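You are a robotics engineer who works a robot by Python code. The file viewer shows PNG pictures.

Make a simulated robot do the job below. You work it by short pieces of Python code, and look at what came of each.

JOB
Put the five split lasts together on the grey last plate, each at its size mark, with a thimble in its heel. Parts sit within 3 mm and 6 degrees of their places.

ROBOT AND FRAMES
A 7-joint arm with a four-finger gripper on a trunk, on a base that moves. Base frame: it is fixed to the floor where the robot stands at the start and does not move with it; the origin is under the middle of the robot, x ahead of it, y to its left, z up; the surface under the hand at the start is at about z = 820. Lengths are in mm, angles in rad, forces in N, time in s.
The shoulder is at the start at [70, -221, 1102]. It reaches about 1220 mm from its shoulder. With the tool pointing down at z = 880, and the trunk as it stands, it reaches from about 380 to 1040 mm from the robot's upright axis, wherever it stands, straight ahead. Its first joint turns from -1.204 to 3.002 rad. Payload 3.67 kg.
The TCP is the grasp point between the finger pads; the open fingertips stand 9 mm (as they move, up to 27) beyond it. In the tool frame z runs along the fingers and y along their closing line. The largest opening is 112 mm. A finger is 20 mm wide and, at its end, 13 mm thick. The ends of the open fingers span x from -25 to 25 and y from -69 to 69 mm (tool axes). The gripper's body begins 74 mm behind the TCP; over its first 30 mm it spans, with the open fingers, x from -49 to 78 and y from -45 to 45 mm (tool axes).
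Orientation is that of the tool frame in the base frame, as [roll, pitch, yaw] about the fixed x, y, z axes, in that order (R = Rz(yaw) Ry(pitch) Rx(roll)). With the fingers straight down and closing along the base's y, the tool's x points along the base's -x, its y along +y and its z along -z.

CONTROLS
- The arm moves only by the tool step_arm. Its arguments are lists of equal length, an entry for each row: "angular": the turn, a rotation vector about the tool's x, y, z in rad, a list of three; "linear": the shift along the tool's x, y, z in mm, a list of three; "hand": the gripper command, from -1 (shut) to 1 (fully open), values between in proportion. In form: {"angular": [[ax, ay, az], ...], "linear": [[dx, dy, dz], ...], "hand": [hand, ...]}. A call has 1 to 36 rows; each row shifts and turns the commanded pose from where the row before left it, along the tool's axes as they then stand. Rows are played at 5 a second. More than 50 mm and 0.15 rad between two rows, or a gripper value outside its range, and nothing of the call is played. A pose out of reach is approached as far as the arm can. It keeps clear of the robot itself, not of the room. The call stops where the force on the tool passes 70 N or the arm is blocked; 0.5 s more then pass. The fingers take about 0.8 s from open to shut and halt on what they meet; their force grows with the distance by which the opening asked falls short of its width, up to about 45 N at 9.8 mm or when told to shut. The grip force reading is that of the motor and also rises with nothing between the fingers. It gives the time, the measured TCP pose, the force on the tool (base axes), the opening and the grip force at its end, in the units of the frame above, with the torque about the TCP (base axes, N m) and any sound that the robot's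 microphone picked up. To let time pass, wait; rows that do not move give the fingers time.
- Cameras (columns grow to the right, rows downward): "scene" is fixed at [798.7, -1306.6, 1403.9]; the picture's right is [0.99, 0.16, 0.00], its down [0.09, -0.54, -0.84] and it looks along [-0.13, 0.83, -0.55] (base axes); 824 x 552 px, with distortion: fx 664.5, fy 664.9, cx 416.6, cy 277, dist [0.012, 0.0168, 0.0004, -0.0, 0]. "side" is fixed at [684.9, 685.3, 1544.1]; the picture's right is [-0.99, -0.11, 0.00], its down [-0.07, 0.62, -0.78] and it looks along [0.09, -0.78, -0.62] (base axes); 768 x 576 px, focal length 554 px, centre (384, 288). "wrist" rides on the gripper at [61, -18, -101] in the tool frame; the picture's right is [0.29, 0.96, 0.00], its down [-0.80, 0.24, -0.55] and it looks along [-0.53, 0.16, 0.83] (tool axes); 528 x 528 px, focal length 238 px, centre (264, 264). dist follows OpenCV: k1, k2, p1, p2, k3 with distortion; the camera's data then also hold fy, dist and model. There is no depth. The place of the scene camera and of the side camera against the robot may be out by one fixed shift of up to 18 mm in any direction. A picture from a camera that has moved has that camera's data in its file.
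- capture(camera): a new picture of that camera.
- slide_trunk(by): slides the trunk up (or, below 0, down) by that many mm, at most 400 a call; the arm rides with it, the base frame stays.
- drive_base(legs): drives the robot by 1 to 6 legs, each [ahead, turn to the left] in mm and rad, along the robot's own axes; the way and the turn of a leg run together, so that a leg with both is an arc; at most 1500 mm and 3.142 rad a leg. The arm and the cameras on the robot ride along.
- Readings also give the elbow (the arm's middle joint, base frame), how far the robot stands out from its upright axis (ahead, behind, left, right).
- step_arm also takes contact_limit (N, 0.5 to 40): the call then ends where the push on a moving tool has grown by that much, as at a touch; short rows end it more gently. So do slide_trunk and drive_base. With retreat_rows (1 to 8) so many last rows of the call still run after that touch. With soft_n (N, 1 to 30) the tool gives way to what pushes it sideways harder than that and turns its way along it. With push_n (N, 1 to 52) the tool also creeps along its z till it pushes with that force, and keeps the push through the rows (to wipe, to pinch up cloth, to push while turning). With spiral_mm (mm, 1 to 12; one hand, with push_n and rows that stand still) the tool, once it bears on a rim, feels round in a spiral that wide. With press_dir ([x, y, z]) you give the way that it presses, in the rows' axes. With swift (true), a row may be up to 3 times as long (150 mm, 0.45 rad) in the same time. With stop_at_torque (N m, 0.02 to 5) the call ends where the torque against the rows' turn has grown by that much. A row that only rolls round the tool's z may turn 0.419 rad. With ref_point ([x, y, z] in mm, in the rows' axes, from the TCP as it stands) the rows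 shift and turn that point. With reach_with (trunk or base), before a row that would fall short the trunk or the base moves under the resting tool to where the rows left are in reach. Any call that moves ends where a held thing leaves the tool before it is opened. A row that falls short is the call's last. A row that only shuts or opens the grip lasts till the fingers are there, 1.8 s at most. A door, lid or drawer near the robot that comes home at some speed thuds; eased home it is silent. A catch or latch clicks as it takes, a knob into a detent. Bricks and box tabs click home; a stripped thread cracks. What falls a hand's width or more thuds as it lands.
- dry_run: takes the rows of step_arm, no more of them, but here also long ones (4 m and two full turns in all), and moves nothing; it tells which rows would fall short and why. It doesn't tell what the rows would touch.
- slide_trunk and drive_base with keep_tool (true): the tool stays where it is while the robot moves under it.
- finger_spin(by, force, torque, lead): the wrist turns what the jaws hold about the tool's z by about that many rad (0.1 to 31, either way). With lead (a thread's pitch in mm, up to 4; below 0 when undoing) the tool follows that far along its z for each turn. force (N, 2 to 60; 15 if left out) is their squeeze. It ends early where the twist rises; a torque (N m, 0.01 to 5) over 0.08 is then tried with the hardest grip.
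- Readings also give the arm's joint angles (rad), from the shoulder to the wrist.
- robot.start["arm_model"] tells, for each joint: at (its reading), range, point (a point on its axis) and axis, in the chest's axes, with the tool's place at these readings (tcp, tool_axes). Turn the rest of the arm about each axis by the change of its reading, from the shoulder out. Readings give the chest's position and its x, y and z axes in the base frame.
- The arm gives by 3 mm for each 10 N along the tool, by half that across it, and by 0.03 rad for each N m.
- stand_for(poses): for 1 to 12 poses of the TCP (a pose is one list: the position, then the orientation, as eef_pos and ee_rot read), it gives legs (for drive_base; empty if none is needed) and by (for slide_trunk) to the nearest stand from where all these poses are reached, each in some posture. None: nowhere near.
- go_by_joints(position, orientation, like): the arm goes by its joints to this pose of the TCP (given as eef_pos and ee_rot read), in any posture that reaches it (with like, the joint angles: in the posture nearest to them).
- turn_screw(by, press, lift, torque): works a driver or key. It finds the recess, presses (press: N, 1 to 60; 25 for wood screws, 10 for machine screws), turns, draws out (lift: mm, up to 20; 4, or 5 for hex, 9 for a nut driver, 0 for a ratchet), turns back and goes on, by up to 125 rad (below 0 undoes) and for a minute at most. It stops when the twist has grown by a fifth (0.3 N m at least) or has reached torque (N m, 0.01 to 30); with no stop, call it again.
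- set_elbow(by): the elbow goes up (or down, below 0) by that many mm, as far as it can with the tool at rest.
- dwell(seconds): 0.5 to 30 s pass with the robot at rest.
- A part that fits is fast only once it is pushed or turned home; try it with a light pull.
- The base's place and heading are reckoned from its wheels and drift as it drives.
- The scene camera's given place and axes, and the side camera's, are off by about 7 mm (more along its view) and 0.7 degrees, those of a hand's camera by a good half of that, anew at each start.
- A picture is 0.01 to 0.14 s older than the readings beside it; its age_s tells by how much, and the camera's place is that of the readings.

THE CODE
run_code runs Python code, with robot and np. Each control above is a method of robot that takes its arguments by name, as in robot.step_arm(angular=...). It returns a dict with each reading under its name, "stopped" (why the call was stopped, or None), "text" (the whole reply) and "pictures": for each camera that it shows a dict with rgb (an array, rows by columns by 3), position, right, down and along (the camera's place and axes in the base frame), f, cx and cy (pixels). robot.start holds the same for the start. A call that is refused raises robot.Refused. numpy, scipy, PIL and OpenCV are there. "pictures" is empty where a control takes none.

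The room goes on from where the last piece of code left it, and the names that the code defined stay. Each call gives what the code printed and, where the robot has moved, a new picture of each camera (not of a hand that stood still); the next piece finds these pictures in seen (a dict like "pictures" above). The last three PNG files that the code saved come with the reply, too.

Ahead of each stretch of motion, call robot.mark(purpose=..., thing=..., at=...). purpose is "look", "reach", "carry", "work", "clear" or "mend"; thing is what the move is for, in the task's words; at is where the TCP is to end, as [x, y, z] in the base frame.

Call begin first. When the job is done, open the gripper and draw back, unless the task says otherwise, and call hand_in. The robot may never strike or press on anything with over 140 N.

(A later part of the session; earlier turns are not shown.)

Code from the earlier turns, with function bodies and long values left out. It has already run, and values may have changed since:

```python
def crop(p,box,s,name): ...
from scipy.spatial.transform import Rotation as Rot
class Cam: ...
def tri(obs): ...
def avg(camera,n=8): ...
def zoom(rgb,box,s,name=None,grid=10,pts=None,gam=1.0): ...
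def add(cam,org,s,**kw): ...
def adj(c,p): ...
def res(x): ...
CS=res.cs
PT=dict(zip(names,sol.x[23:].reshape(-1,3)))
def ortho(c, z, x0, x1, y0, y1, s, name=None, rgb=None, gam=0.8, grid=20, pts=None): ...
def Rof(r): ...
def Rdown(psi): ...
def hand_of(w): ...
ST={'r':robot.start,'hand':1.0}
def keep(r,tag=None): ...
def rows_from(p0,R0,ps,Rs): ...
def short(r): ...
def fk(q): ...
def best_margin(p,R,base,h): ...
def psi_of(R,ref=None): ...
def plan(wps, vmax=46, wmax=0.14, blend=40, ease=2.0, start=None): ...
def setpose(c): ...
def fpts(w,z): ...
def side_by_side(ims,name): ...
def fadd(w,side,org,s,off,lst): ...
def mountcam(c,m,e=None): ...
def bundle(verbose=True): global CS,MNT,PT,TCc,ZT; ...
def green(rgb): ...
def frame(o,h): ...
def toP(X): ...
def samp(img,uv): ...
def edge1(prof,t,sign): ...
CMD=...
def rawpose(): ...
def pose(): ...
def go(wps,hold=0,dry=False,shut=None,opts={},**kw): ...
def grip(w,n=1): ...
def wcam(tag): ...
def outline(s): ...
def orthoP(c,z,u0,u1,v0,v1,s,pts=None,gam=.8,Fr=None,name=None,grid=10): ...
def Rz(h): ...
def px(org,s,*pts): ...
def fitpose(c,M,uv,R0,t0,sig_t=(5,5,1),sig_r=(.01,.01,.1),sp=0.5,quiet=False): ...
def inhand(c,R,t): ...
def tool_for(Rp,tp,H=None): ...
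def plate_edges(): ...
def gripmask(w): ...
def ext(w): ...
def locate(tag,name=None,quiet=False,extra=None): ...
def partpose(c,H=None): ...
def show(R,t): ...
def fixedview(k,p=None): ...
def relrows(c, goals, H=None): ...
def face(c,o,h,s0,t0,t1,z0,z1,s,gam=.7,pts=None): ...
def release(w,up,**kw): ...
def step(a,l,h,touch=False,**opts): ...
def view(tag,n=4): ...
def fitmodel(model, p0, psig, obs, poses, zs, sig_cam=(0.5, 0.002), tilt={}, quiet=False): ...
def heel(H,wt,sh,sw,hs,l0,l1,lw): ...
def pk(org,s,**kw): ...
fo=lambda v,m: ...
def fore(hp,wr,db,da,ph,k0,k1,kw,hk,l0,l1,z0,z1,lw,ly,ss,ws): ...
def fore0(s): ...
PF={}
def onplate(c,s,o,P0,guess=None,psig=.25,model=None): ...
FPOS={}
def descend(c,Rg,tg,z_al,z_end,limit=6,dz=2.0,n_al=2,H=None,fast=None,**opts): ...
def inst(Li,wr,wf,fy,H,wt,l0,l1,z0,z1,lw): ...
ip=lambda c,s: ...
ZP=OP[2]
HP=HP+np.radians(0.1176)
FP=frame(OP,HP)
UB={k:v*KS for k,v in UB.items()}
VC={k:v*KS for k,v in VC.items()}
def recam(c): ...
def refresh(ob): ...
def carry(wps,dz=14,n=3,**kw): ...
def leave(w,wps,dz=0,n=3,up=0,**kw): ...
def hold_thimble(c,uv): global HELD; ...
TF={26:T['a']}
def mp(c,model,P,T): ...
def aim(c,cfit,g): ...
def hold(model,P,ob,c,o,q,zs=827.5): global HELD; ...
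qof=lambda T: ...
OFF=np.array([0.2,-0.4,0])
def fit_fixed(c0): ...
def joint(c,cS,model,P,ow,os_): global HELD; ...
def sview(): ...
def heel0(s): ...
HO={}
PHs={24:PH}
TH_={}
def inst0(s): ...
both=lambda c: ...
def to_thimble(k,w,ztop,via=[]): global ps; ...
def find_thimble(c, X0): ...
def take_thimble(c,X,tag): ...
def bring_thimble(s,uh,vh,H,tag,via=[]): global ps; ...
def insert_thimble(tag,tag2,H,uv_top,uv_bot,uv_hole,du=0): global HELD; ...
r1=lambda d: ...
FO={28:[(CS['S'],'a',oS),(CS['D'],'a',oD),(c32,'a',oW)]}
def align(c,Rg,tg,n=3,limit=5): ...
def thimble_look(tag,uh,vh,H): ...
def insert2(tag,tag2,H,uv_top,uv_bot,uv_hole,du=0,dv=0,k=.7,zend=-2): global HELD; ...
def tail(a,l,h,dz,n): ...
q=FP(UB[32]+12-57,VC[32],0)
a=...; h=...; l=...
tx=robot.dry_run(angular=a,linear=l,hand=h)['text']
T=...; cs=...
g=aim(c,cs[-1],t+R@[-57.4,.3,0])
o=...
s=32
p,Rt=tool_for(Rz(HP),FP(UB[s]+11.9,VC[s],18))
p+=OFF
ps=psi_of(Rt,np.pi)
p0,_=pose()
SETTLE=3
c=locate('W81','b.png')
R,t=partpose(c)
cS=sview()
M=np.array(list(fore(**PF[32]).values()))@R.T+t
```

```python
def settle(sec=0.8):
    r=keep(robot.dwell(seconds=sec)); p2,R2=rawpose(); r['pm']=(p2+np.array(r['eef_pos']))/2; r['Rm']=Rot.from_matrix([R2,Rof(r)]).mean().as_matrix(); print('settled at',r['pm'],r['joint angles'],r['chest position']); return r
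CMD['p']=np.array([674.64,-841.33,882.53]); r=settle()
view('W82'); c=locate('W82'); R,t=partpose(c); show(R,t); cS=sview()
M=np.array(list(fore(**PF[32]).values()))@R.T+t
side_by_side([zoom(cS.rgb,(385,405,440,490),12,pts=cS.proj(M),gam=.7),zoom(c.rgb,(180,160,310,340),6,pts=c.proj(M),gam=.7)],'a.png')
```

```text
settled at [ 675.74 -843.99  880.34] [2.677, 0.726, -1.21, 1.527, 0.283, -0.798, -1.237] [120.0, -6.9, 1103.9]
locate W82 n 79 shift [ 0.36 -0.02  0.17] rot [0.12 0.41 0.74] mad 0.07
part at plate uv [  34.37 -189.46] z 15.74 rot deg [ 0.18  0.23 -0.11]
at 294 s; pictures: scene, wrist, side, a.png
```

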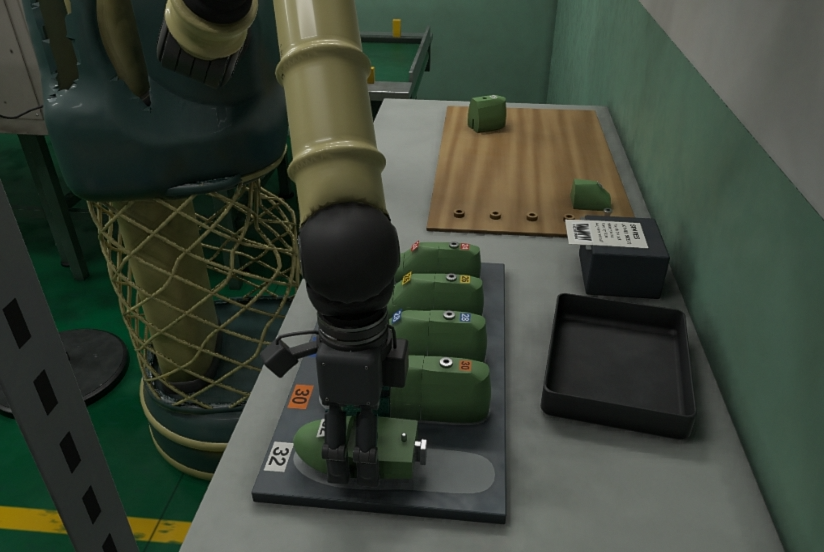

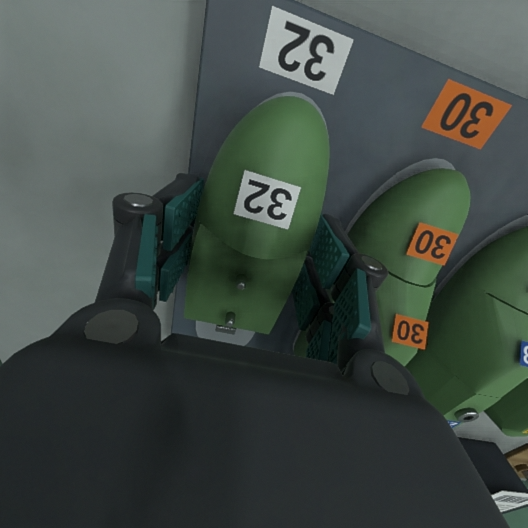

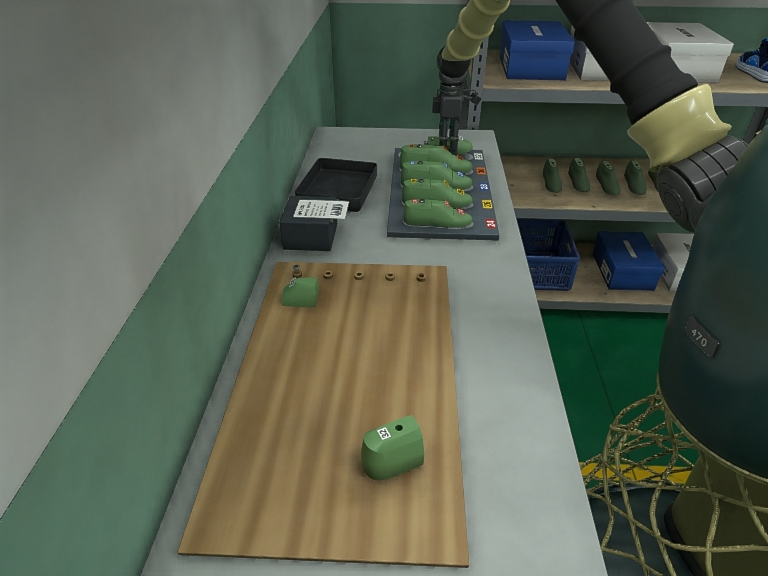

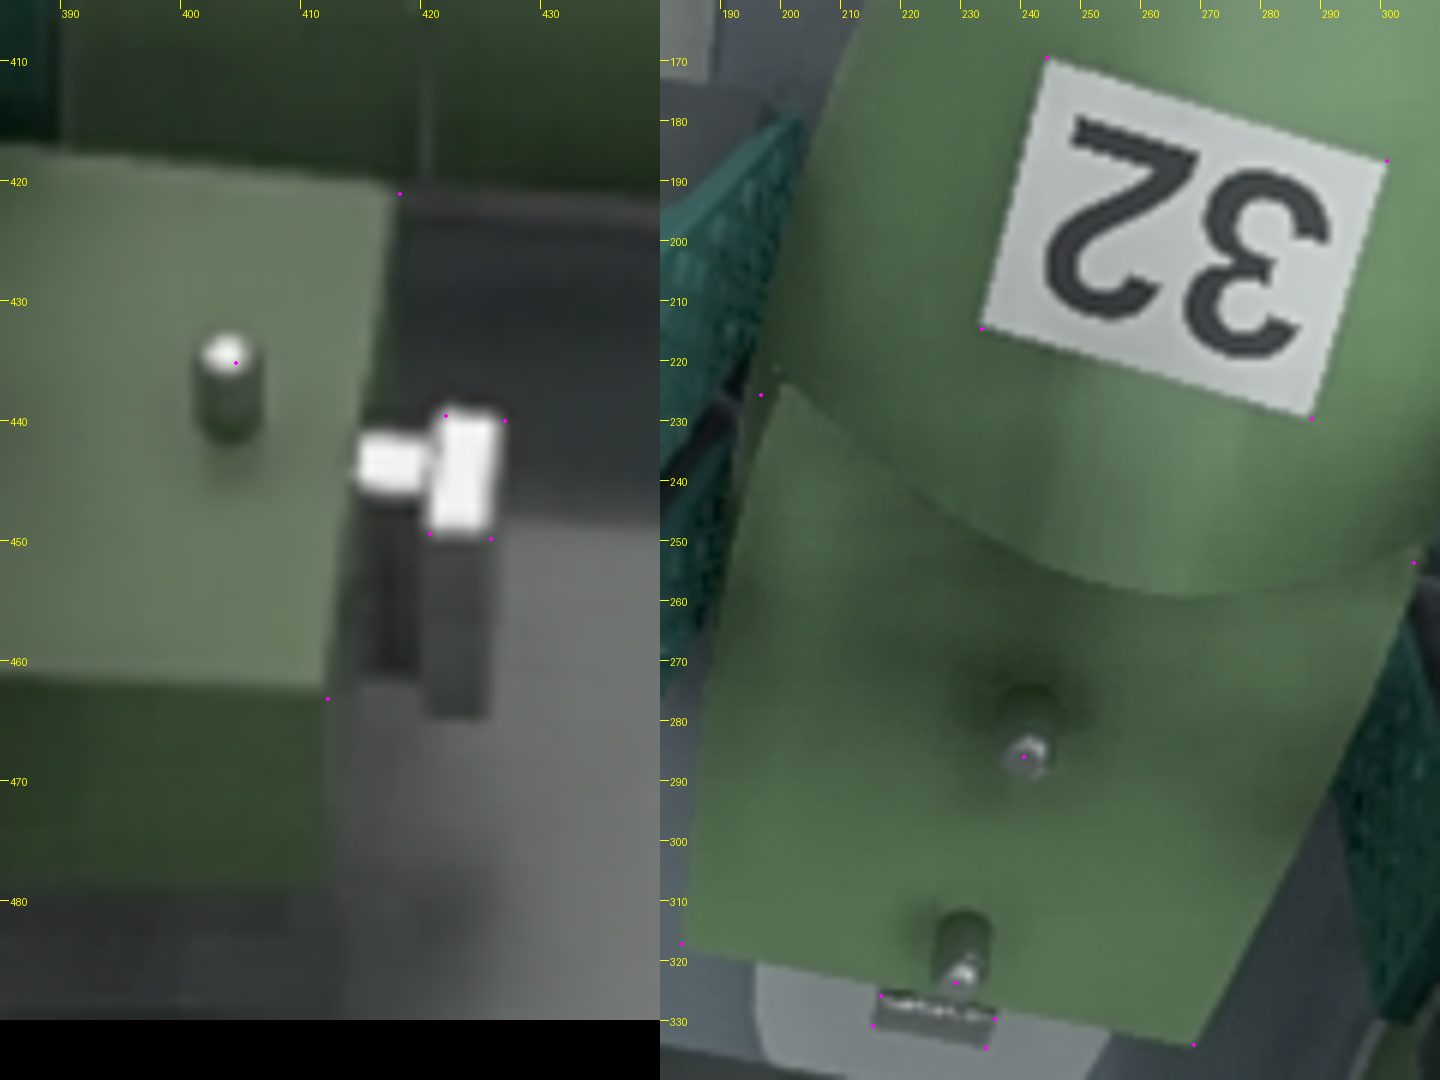

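```python
print(ST['r']['text'])
ims=[zoom(x,(40,0,330,500),2,gam=.7,grid=50) for x in (CS['S'].rgb,cS.rgb)]
side_by_side(ims,'a.png')
```

```text
t: 293.6
eef_pos: [675.8, -844.3, 879.8]
ee_rot: [-3.141, -0.003, -3.097]
wrist_force: [-0.7, 0.5, -2.1]
mean force: [-0.4, -0.17, -2.16]
moment: [-0.03, -0.01, -0.03]
grip_width: 66.0
gripper_force: 44.7
joint angles: [2.677, 0.726, -1.21, 1.527, 0.283, -0.798, -1.237]
elbow: [522.6, -478.0, 1424.1]
trunk travel left (down, up): [-550.0, 290.0]
robot x, y, heading: [111.1, 15.2, 0.304]
stands out: [334.0, 280.0, 301.0, 1047.0]
chest position: [120.0, -6.9, 1103.9]
chest axes: [[0.9547, 0.2976, -0.0002], [-0.2975, 0.9545, 0.0219], [0.0067, -0.0209, 0.9998]]
at 294 s; pictures: a.png
```

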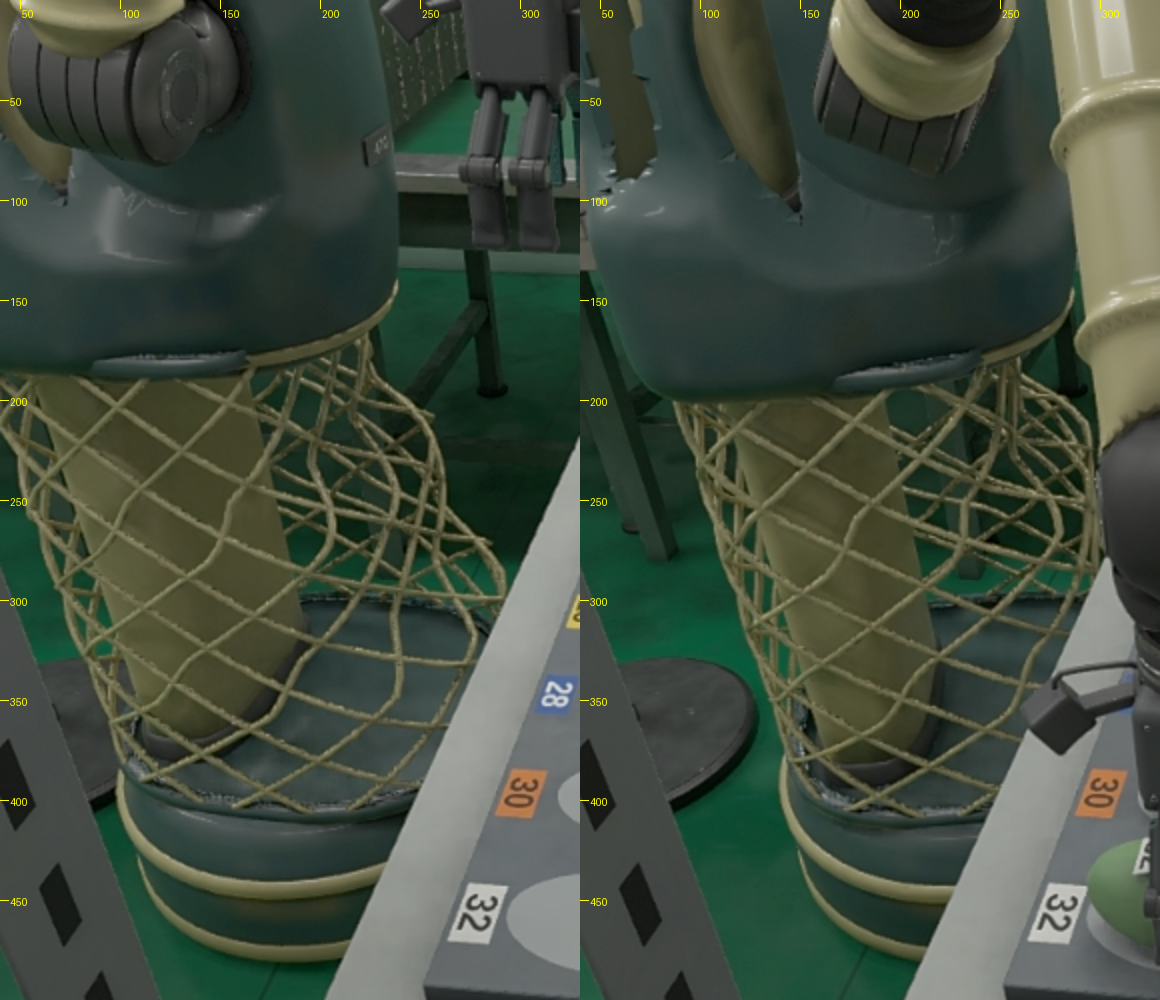

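```python
ow=pk((180,160),6,pb=(961-660,978),pa=(1027-660,756),l=(1195-660,1045),a=(1047-660,57),b=(1389-660,161),c=(1313-660,420),d=(979-660,326),k1r=(871-660,1029),k1l=(991-660,1051),r=(682-660,945))
os_=pk((385,405),12,pb=(226,355),l=(395,185),r=(324,689),k1l=(502,414),k1r=(490,533))
joint(c,cS,fore,PF[32],ow,os_)
CMD['p']=ST['r']['pm'].copy()
r=descend(c,Rz(HP),FP(UB[32]+11.8,VC[32],0),14,-2.5,limit=5,n_al=3,fast=(8,3,3),dz=1.7)
view('W83'); c=locate('W83'); R,t=partpose(c); show(R,t); cS=sview(); print(r['chest position'],r['chest axes'])
M=np.array(list(fore(**PF[32]).values()))@R.T+t
side_by_side([zoom(cS.rgb,(285,405,440,505),7,pts=cS.proj(M),gam=.7),zoom(c.rgb,(175,80,345,345),3,pts=c.proj(M),gam=.7)],'a.png')
```

```text
joint [-0.35  0.21  0.49] [0.04 0.06 0.16] [np.float64(1.1), np.float64(0.6)]
part at plate uv [  34.04 -189.23] z 16.23 rot deg [0.23 0.3  0.05]
held [-57.06  -0.01  28.95]
correction [-1.29  2.88 -2.23] [-0.21 -0.31 -0.05]
12 rows; meas-cmd [-0.86  0.93  3.83] [ 0.74 -3.51 -3.9 ] cmd [ 673.45 -840.01  865.13] psi 182.59
t 296.7 pos [674.2, -839.8, 864.7] psi -177.50 z [ 8. -3.] F [1.1, 0.8, 0.2] M [0.11, -0.05, -0.02] w 66.0 gf 44.5 stop stopped in row 12: the force on the tool changed by as much as was asked; the commanded pose now lies on the row's line, as far along as the tool got
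    joint angles: [2.676, 0.752, -1.197, 1.529, 0.283, -0.766, -1.239] | joints allow a turn about the tool's z of: [4.712, -2.094] | stopped in row 12: the force on the tool changed by as much as was asked; the commanded pose now lies on the row's line, as far along as the tool got
height over seat by readings 1.0
locate W83 n 72 shift [ 0.88 -0.48  0.44] rot [-0.63 -0.95  1.85] mad 0.07
part at plate uv [  32.77 -185.82] z 1.91 rot deg [-0.01 -0.31 -0.02]
[118.1, -2.3, 1104.2] [[0.9547, 0.2977, -0.0003], [-0.2977, 0.9545, 0.0172], [0.0054, -0.0163, 0.9999]]
at 297 s; pictures: scene, wrist, side, a.png
```

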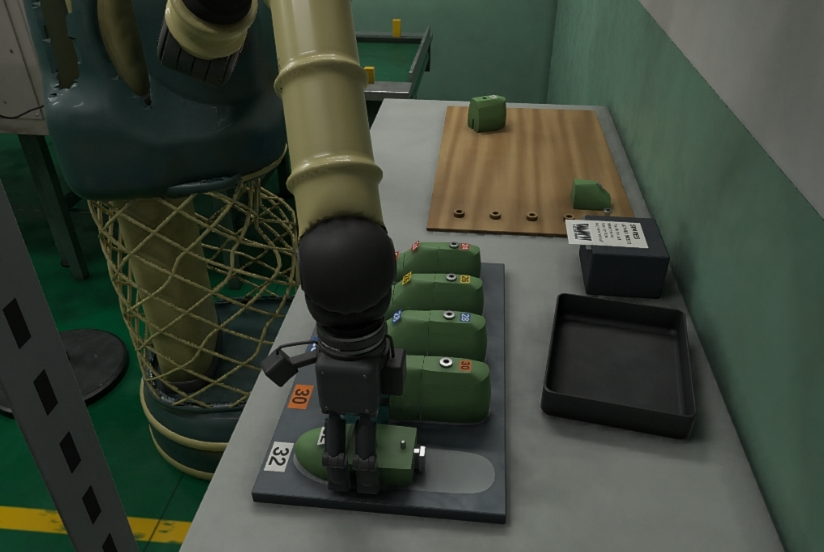

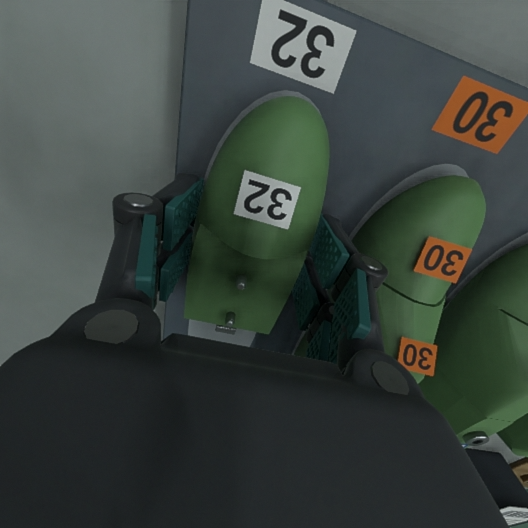

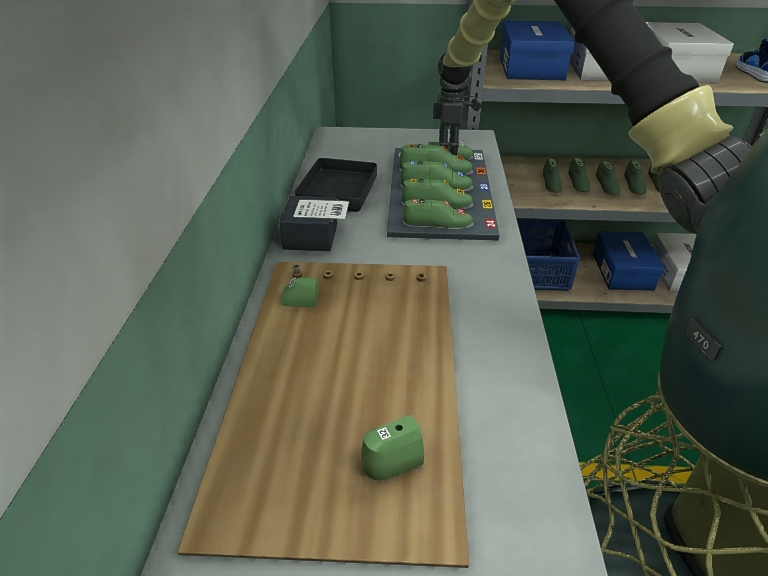

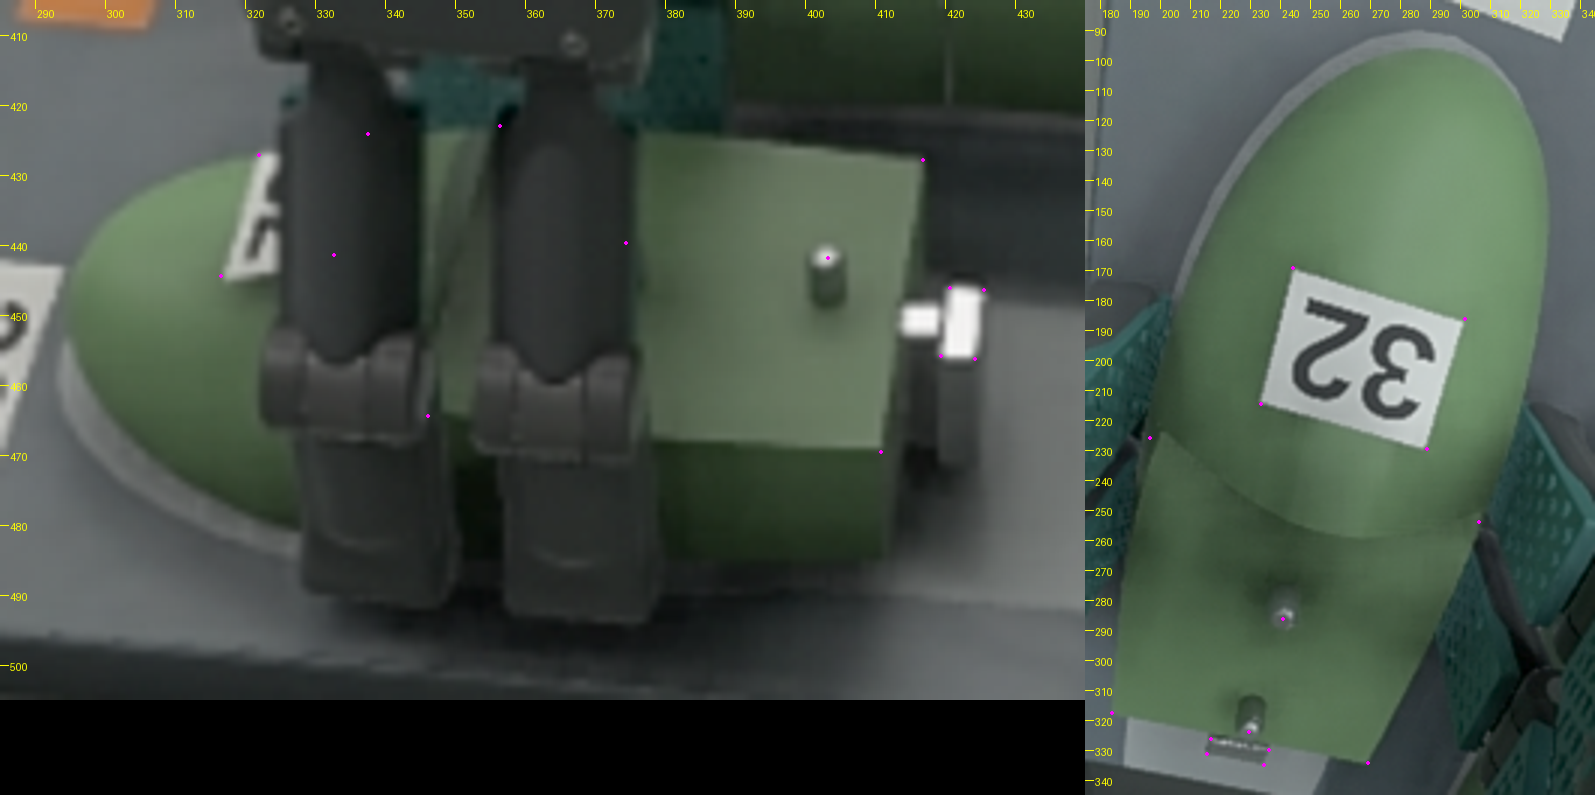

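```python
FPOS[32]=(R,t.copy())
PHs[32],T,_=fitmodel(heel,PHs[32],dict(H=.5,hs=.5,wt=.7,sh=.5,sw=.1),HO[32],dict(a=qof(TH_[32])),827.5,tilt=dict(a=(.5,.001))); TH_[32]=T['a']
R,t=TH_[32]; g=t+R@[31,0,0]; ps=psi_of(R)+np.pi; p0,_=pose(); print(g,np.degrees(ps))
robot.mark(purpose='reach',thing='heel 32',at=[g[0],g[1],865])
SETTLE=1
r=leave(75,[(p0[0],p0[1],p0[2]+18,ST['psi'],75,3),(p0[0],p0[1],964,ST['psi'],75,22),(g[0]-2,g[1]-20,962,ps,66,20),(g[0],g[1],935,ps,66)],dz=8,n=2,vmax=48)
print(r['chest position'],r['chest axes'])
view('W84'); c=wcam('W84'); zoom(c.rgb,(150,120,370,330),6,'a.png',pts=mp(c,heel,PHs[32],TH_[32]),gam=.7)
cS=sview(); zoom(cS.rgb,(280,340,510,505),6,'b.png',gam=.75)
```

```text
{'H': 71.29, 'wt': 11.44, 'sh': 26.07, 'sw': 3.77, 'hs': 26.67, 'l0': 43.26, 'l1': 56.31, 'lw': 8.63}
a [701.79 175.08 827.47] heading 31.99 tilt [0. 0.]
  view 0 shift [ 0.01 -0.02 -0.  ] max res 0.5 {}
  view 1 shift [-0.29 -0.05 -0.09] max res 0.8 {}
  view 2 shift [0.28 0.07 0.12] max res 0.2 {}
[728.08 191.51 827.47] 211.99043208002715
30 rows; meas-cmd [-3.75  2.63  2.24] [-5.73  2.    3.6 ] cmd [725.08 193.61 936.79] psi 212.07
t 304.0 pos [724.6, 194.7, 936.9] psi -147.82 z [-2. -6.] F [0.0, 0.9, 0.2] M [-0.02, -0.01, 0.0] w 66.0 gf 0.1 stop None
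    joint angles: [2.646, -0.232, 0.271, 1.986, 0.11, -0.625, -0.002] | joints allow a turn about the tool's z of: [0.0, -4.014]
[111.4, 15.6, 1101.6] [[0.9547, 0.2976, -0.0001], [-0.2976, 0.9547, 0.0002], [0.0002, -0.0001, 1.0]]
at 304 s; pictures: scene, wrist, side, a.png, b.png
```

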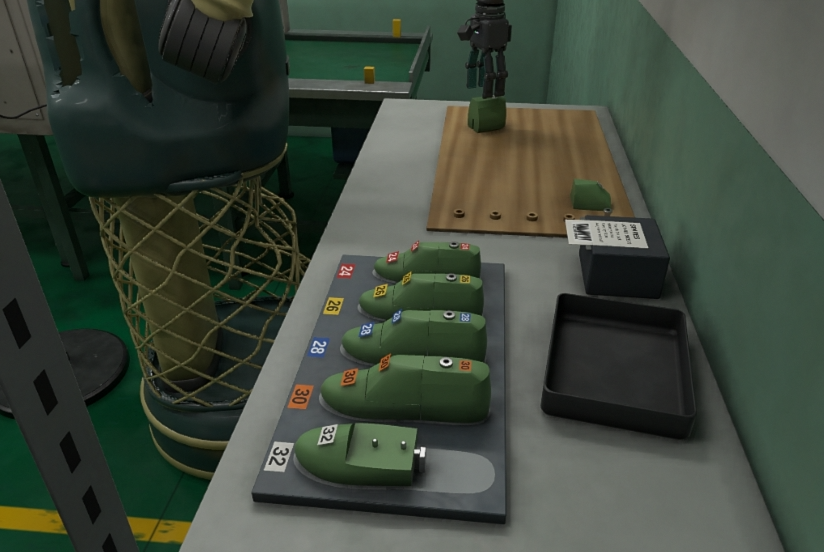

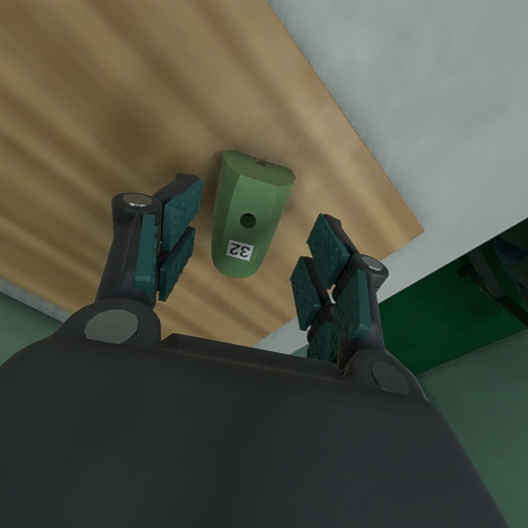

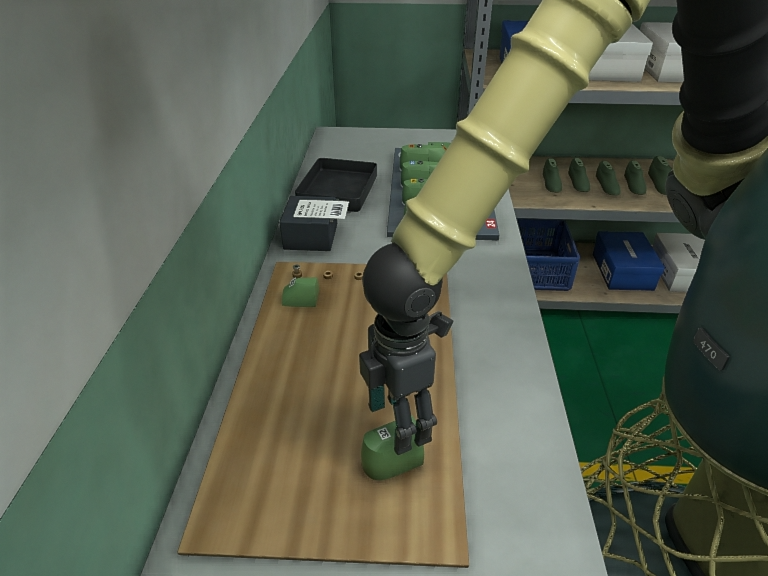

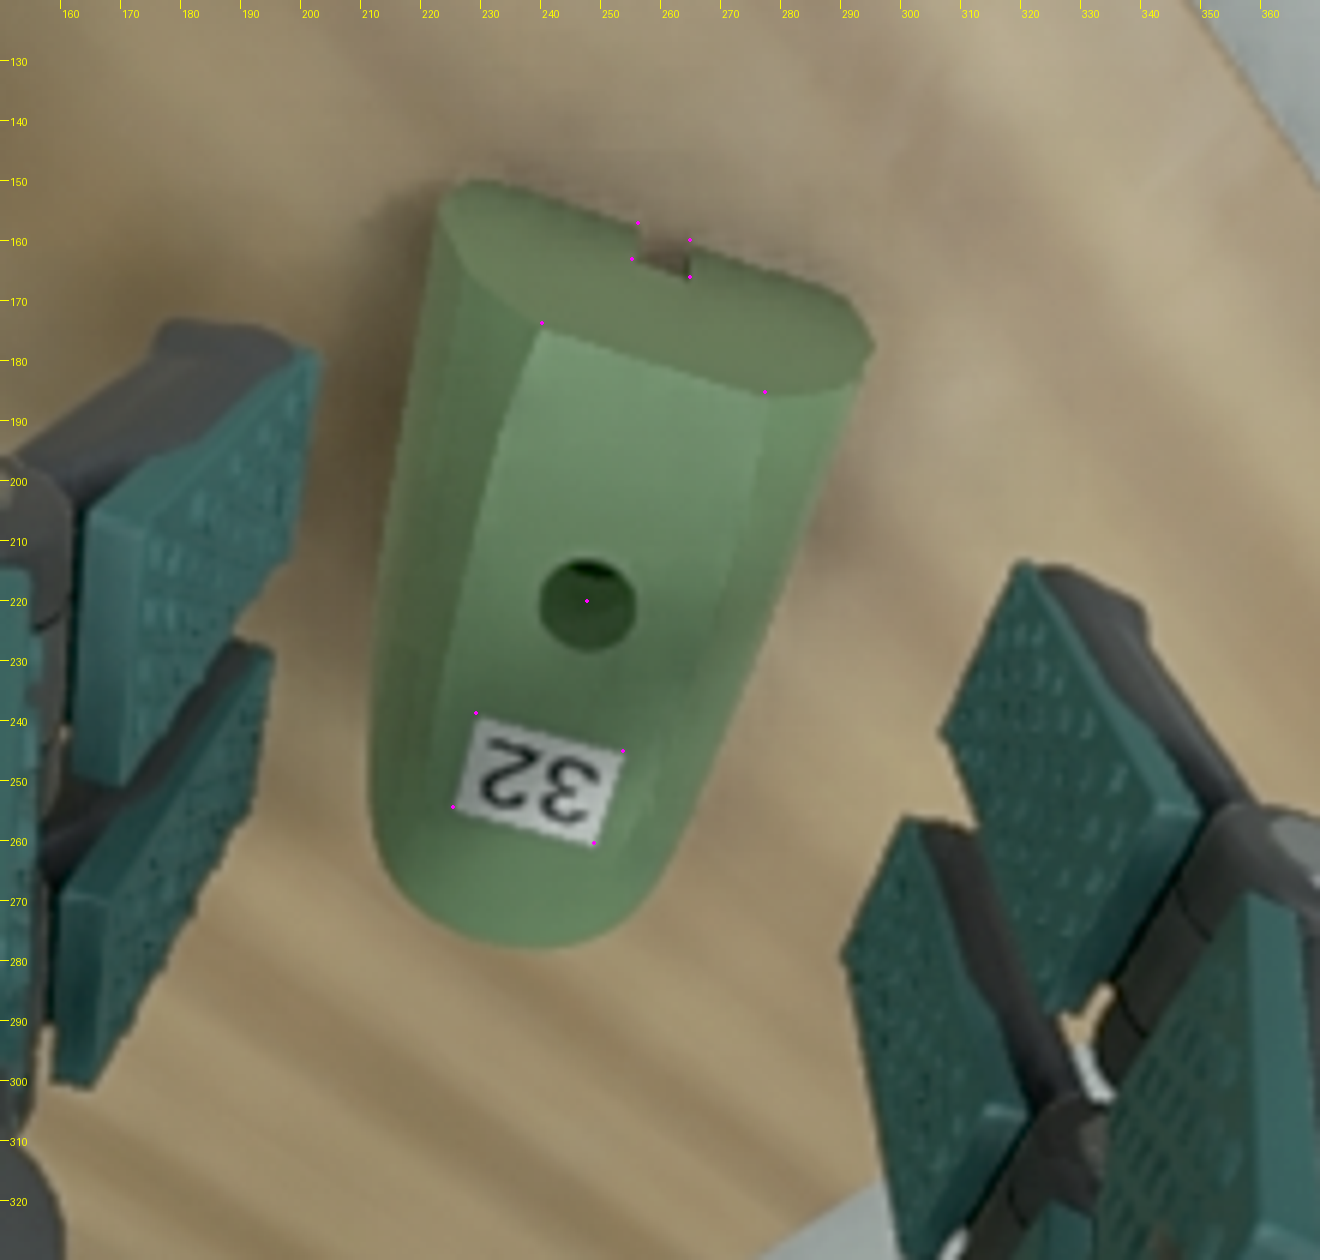

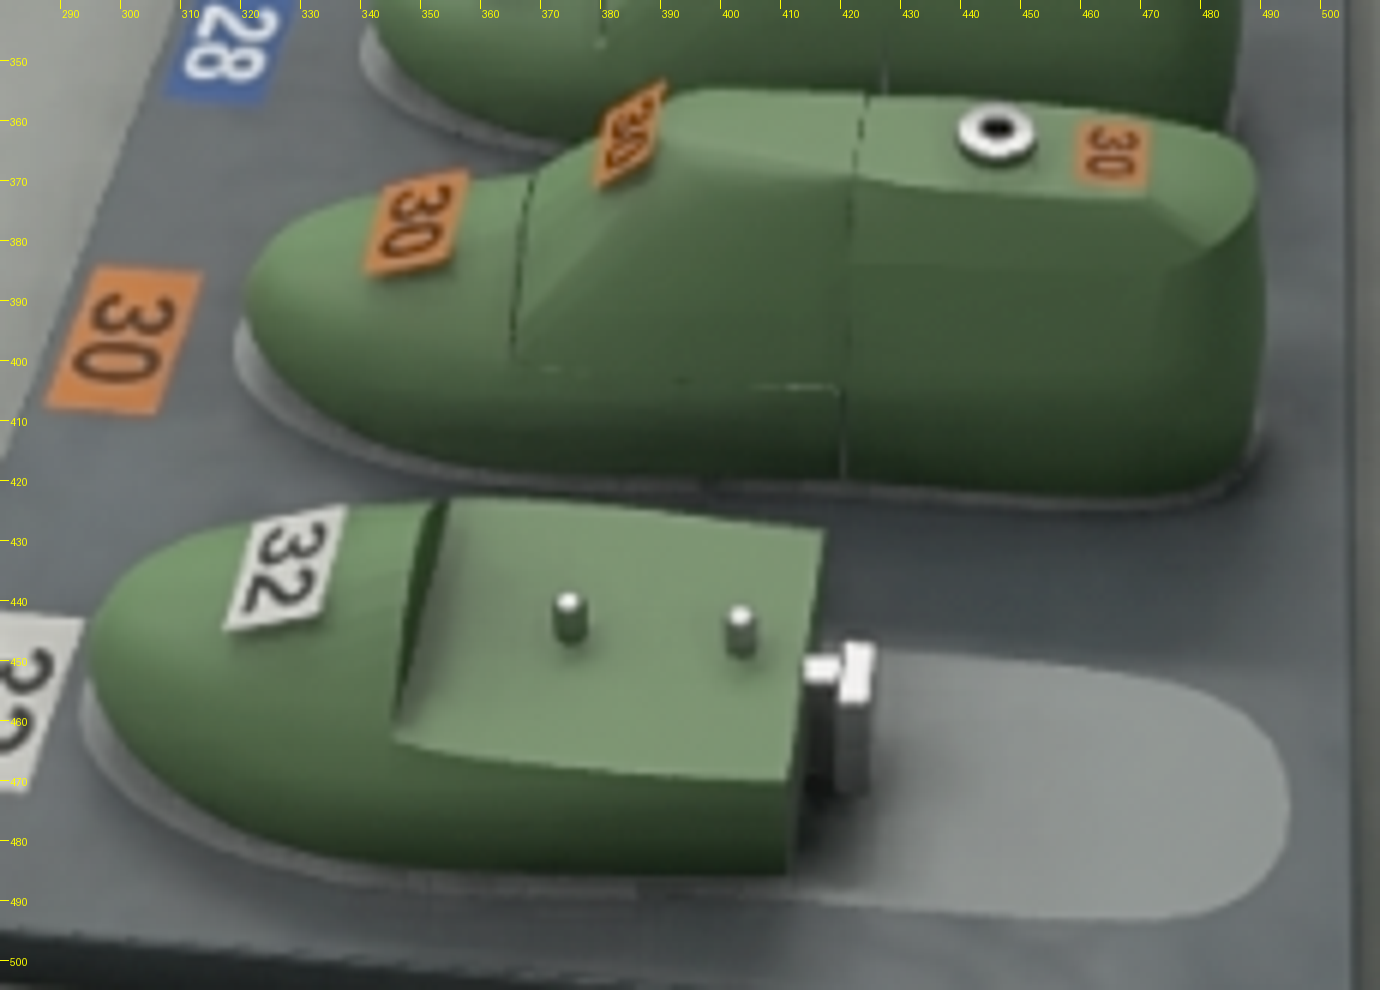

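```python
of32_S=pk((280,340),6,pa=(568,602),pb=(741,616),l=(826,529),r=(787,780),a=(224,630),b=(256,514),c=(347,505),d=(320,614))
o=pk((150,120),6,sr=(640,229),sl=(692,244),ur=(635,261),ul=(690,280),r=(542,329),l=(766,396),h=(588,605),a=(477,716),b=(627,753),c=(596,847),d=(451,809))
HO[32].append((c,'a',o))
PHs[32],T,cs=fitmodel(heel,PHs[32],dict(H=.4,hs=.5,wt=.7,sh=1,sw=.1),HO[32],dict(a=qof(TH_[32])),827.5,tilt=dict(a=(.3,.001))); TH_[32]=T['a']; cf=cs[-1]
R,t=TH_[32]; g=aim(c,cf,t+R@[31,0,0]); ps=psi_of(R)+np.pi
r=go([(g[0],g[1],915,ps,66,5),(g[0],g[1],866,ps,66)],vmax=12,ease=1,shut=0,opts=dict(contact_limit=6))
view('W85'); c=wcam('W85'); zoom(c.rgb,(160,150,340,360),7,'a.png',pts=mp(c,heel,PHs[32],TH_[32]),gam=.6)
```

```text
{'H': 71.33, 'wt': 11.49, 'sh': 25.51, 'sw': 3.75, 'hs': 26.62, 'l0': 43.15, 'l1': 56.22, 'lw': 8.7}
a [701.89 175.27 827.52] heading 32.04 tilt [ 0.01 -0.01]
  view 0 shift [ 0.04  0.03 -0.04] max res 0.5 {}
  view 1 shift [-0.26 -0.03 -0.02] max res 0.8 {}
  view 2 shift [0.37 0.14 0.07] max res 0.2 {}
  view 3 shift [-0.11 -0.15 -0.06] max res 0.5 {}
8 rows; meas-cmd [-0.85 -0.47  1.19] [-0.39 -0.35  3.94] cmd [727.93 191.68 866.48] psi 212.13
t 308.1 pos [727.2, 191.6, 866.9] psi -147.71 z [-1. -1.] F [-1.0, 0.3, 0.2] M [0.01, 0.0, 0.01] w 55.6 gf 44.5 stop None
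    joint angles: [2.524, -0.227, 0.267, 1.991, 0.047, -0.497, 0.045] | joints allow a turn about the tool's z of: [0.0, -4.014]
at 308 s; pictures: scene, wrist, side, a.png
```

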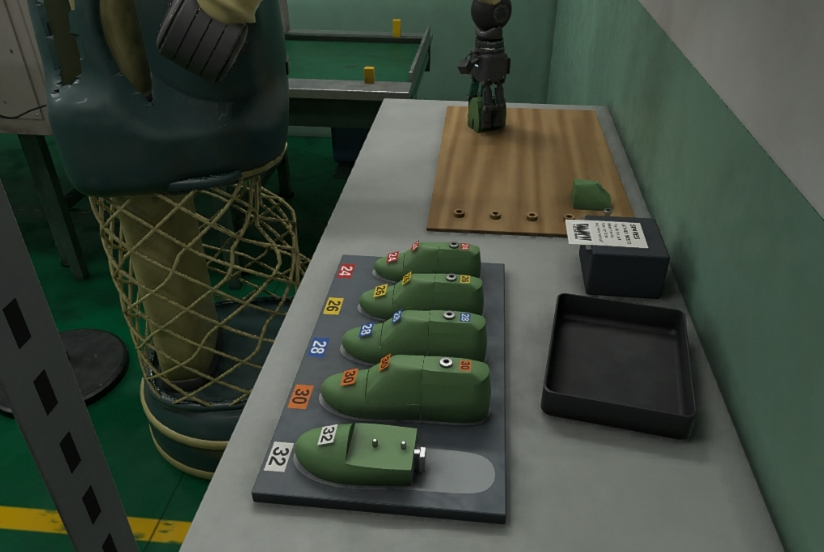

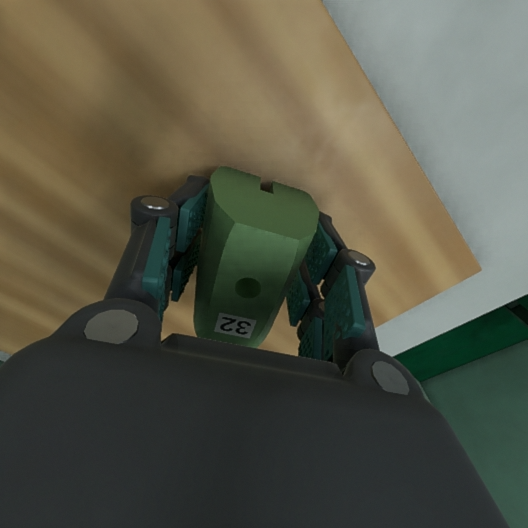

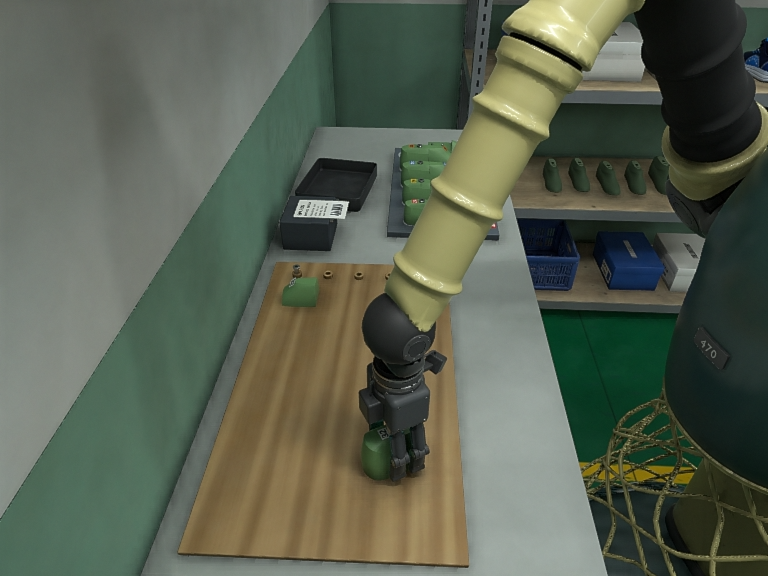

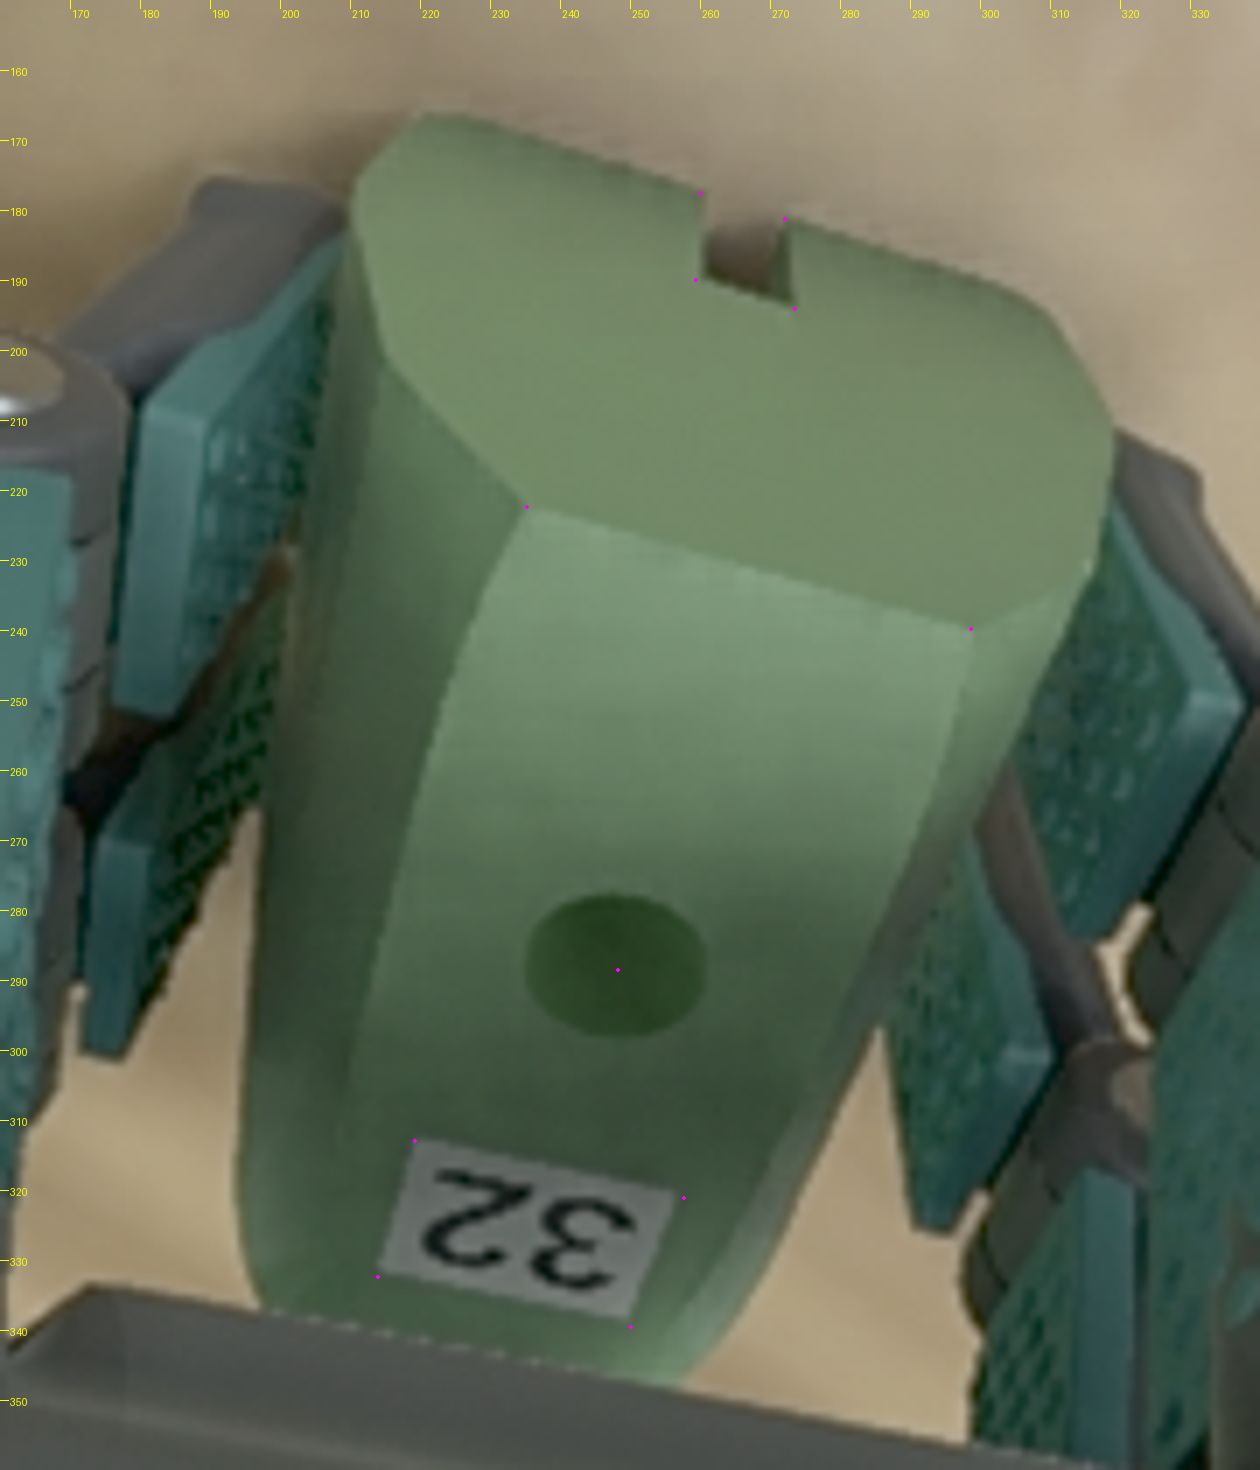

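```python
o=pk((160,150),7,sr=(707,192),sl=(789,216),ur=(702,277),ul=(796,306),r=(527,507),l=(971,628),h=(616,966),a=(415,1137),b=(683,1191),c=(630,1321),d=(376,1271))
PHs[32]=hold(heel,PHs[32],HO[32],c,o,qof(TH_[32]))
_,T,_=fitmodel(fore,PF[32],{k:.2 for k in PF[32]},[(CS['S'],'p',of32_S)],dict(p=qof(FPOS[32])),ZP,sig_cam=(.01,.0001),tilt=dict(p=(.05,.001)),quiet=True); show(*T['p']); FPOS[32]=T['p']
B0=np.array([111.1,15.2,0]); DH=-0.45
def rot(x,y,z,psd,w=60): 
    q=B0+Rz(-DH)@(np.array([x,y,z])-B0); return (q[0],q[1],z,np.radians(psd)-DH,w,2)
p0,_=pose(); first=(p0[0],p0[1],965,ST['psi'],60,2)
for wps in ([first,rot(765,-836,965,183),rot(765,-836,872,183),rot(765,-836,965,183),rot(951,-162,950,5),rot(951,-162,857,5)],
            [first,rot(951,-162,950,5),rot(703,-840,965,183),rot(703,-840,890,183),rot(990,-234,965,183),rot(990,-234,872,183)],
            [first,rot(778,-835,975,183),rot(778,-835,930,183)]):
    a,l,h,Q=plan(wps,vmax=80,wmax=.32,ease=1); print(len(a),robot.dry_run(angular=a,linear=l,hand=h)['text'] if len(a)<=36 else '')
```

```text
{'H': 71.2, 'wt': 11.5, 'sh': 25.0, 'sw': 3.6, 'hs': 26.6, 'l0': 43.1, 'l1': 56.2, 'lw': 8.7}
held [30.41  0.32 39.86] [-0.3   0.26  0.28] z 827.4 res 0.3
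part at plate uv [  32.81 -184.84] z 0.00 rot deg [ 0.01 -0.   -0.05]
26 every row is in reach
34 every row is in reach
13 every row is in reach
at 308 s; pictures: scene, wrist, side
```

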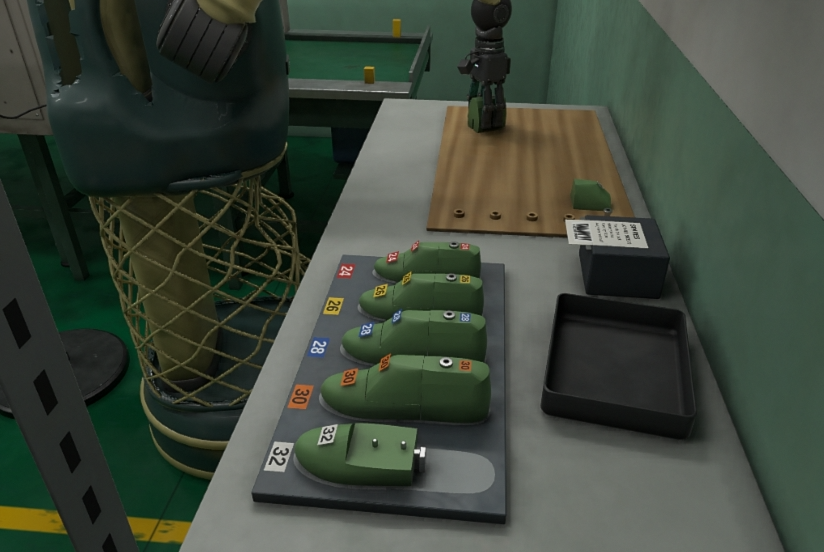

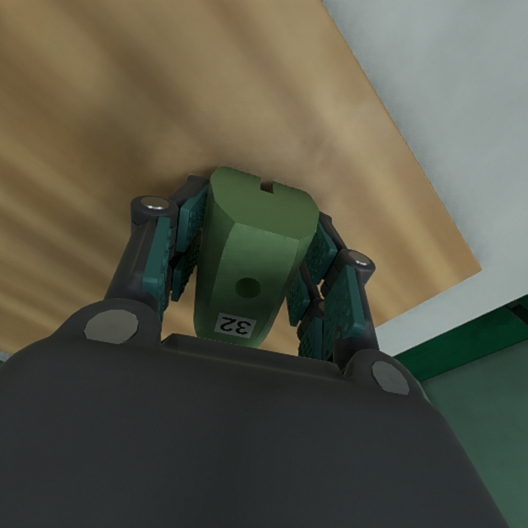

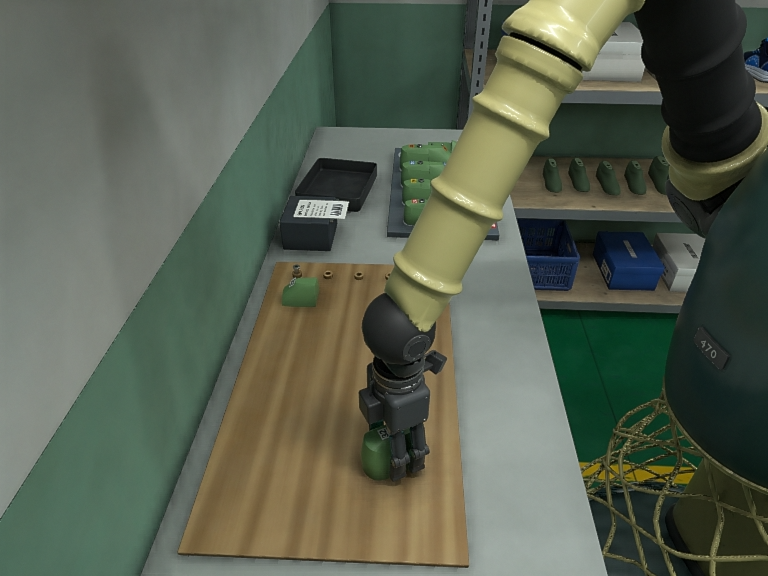

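```python
robot.mark(purpose='carry',thing='heel 32',at=[764,-836,875])
p0,_=pose()
r=go([(p0[0],p0[1],p0[2]+14,ST['psi'],0,3),(p0[0]+1,p0[1]-6,968,ST['psi'],0)],vmax=36,ease=1.5)
r=keep(robot.drive_base(legs=[[0,-0.45]])); print(r['text'])
p2,R2=rawpose(); r['pm']=(p2+np.array(r['eef_pos']))/2; r['Rm']=Rot.from_matrix([R2,Rof(r)]).mean().as_matrix()
CMD['p']=r['pm'].copy(); ST['psi']=psi_of(r['Rm'],np.pi); CMD['R']=Rot.from_matrix([r['Rm'],Rdown(ST['psi'])]).mean().as_matrix()
view('W86'); c=wcam('W86'); cS=sview(); cD=CS['D'].copy(); cD.rgb=avg('side')['rgb']
R,t=partpose(c); M=np.array(list(heel(**PHs[32]).values()))@R.T+t
hp=np.array([[PT['t%d'%i][0],PT['t%d'%i][1],837.] for i in range(1,6)]+[PT['t5']])
zoom(c.rgb,(0,100,220,400),5,'a.png',pts=np.vstack([c.proj(hp),ip(c,32)]),gam=.7)
q=cS.proj(t).astype(int); q2=cD.proj(t).astype(int)
side_by_side([zoom(cS.rgb,(q[0]-15,q[1]-50,q[0]+60,q[1]+20),10,pts=cS.proj(M),gam=.7),zoom(cD.rgb,(q2[0]-65,q2[1]-50,q2[0]+15,q2[1]+20),10,pts=cD.proj(M),gam=.7)],'b.png')
```

```text
5 rows; meas-cmd [ 0.33 -0.83  1.04] [-1.21 -0.09  2.05] cmd [729.06 185.35 968.42] psi 212.17
t 309.5 pos [728.9, 185.0, 968.5] psi -147.71 z [-1. -1.] F [0.8, -0.3, -2.7] M [0.0, 0.01, 0.03] w 55.6 gf 44.9 stop None
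    joint angles: [2.684, -0.176, 0.286, 1.984, 0.04, -0.67, 0.04] | joints allow a turn about the tool's z of: [0.349, -4.014]
t: 311.5
eef_pos: [739.6, -104.2, 969.0]
ee_rot: [-3.141, 0.001, -3.039]
wrist_force: [0.3, -0.3, -3.1]
moment: [0.0, 0.04, -0.01]
grip_width: 55.6
gripper_force: 44.3
joint angles: [2.684, -0.176, 0.286, 1.984, 0.04, -0.668, 0.04]
elbow: [419.1, -155.0, 1543.6]
trunk travel left (down, up): [-551.0, 289.0]
robot x, y, heading: [113.4, 14.9, -0.155]
stands out: [705.0, 280.0, 300.0, 300.0]
chest position: [112.1, 16.6, 1102.5]
chest axes: [[0.9879, -0.1548, -0.0002], [0.1548, 0.9879, 0.0004], [0.0001, -0.0004, 1.0]]
at 311 s; pictures: scene, wrist, side, a.png, b.png
```

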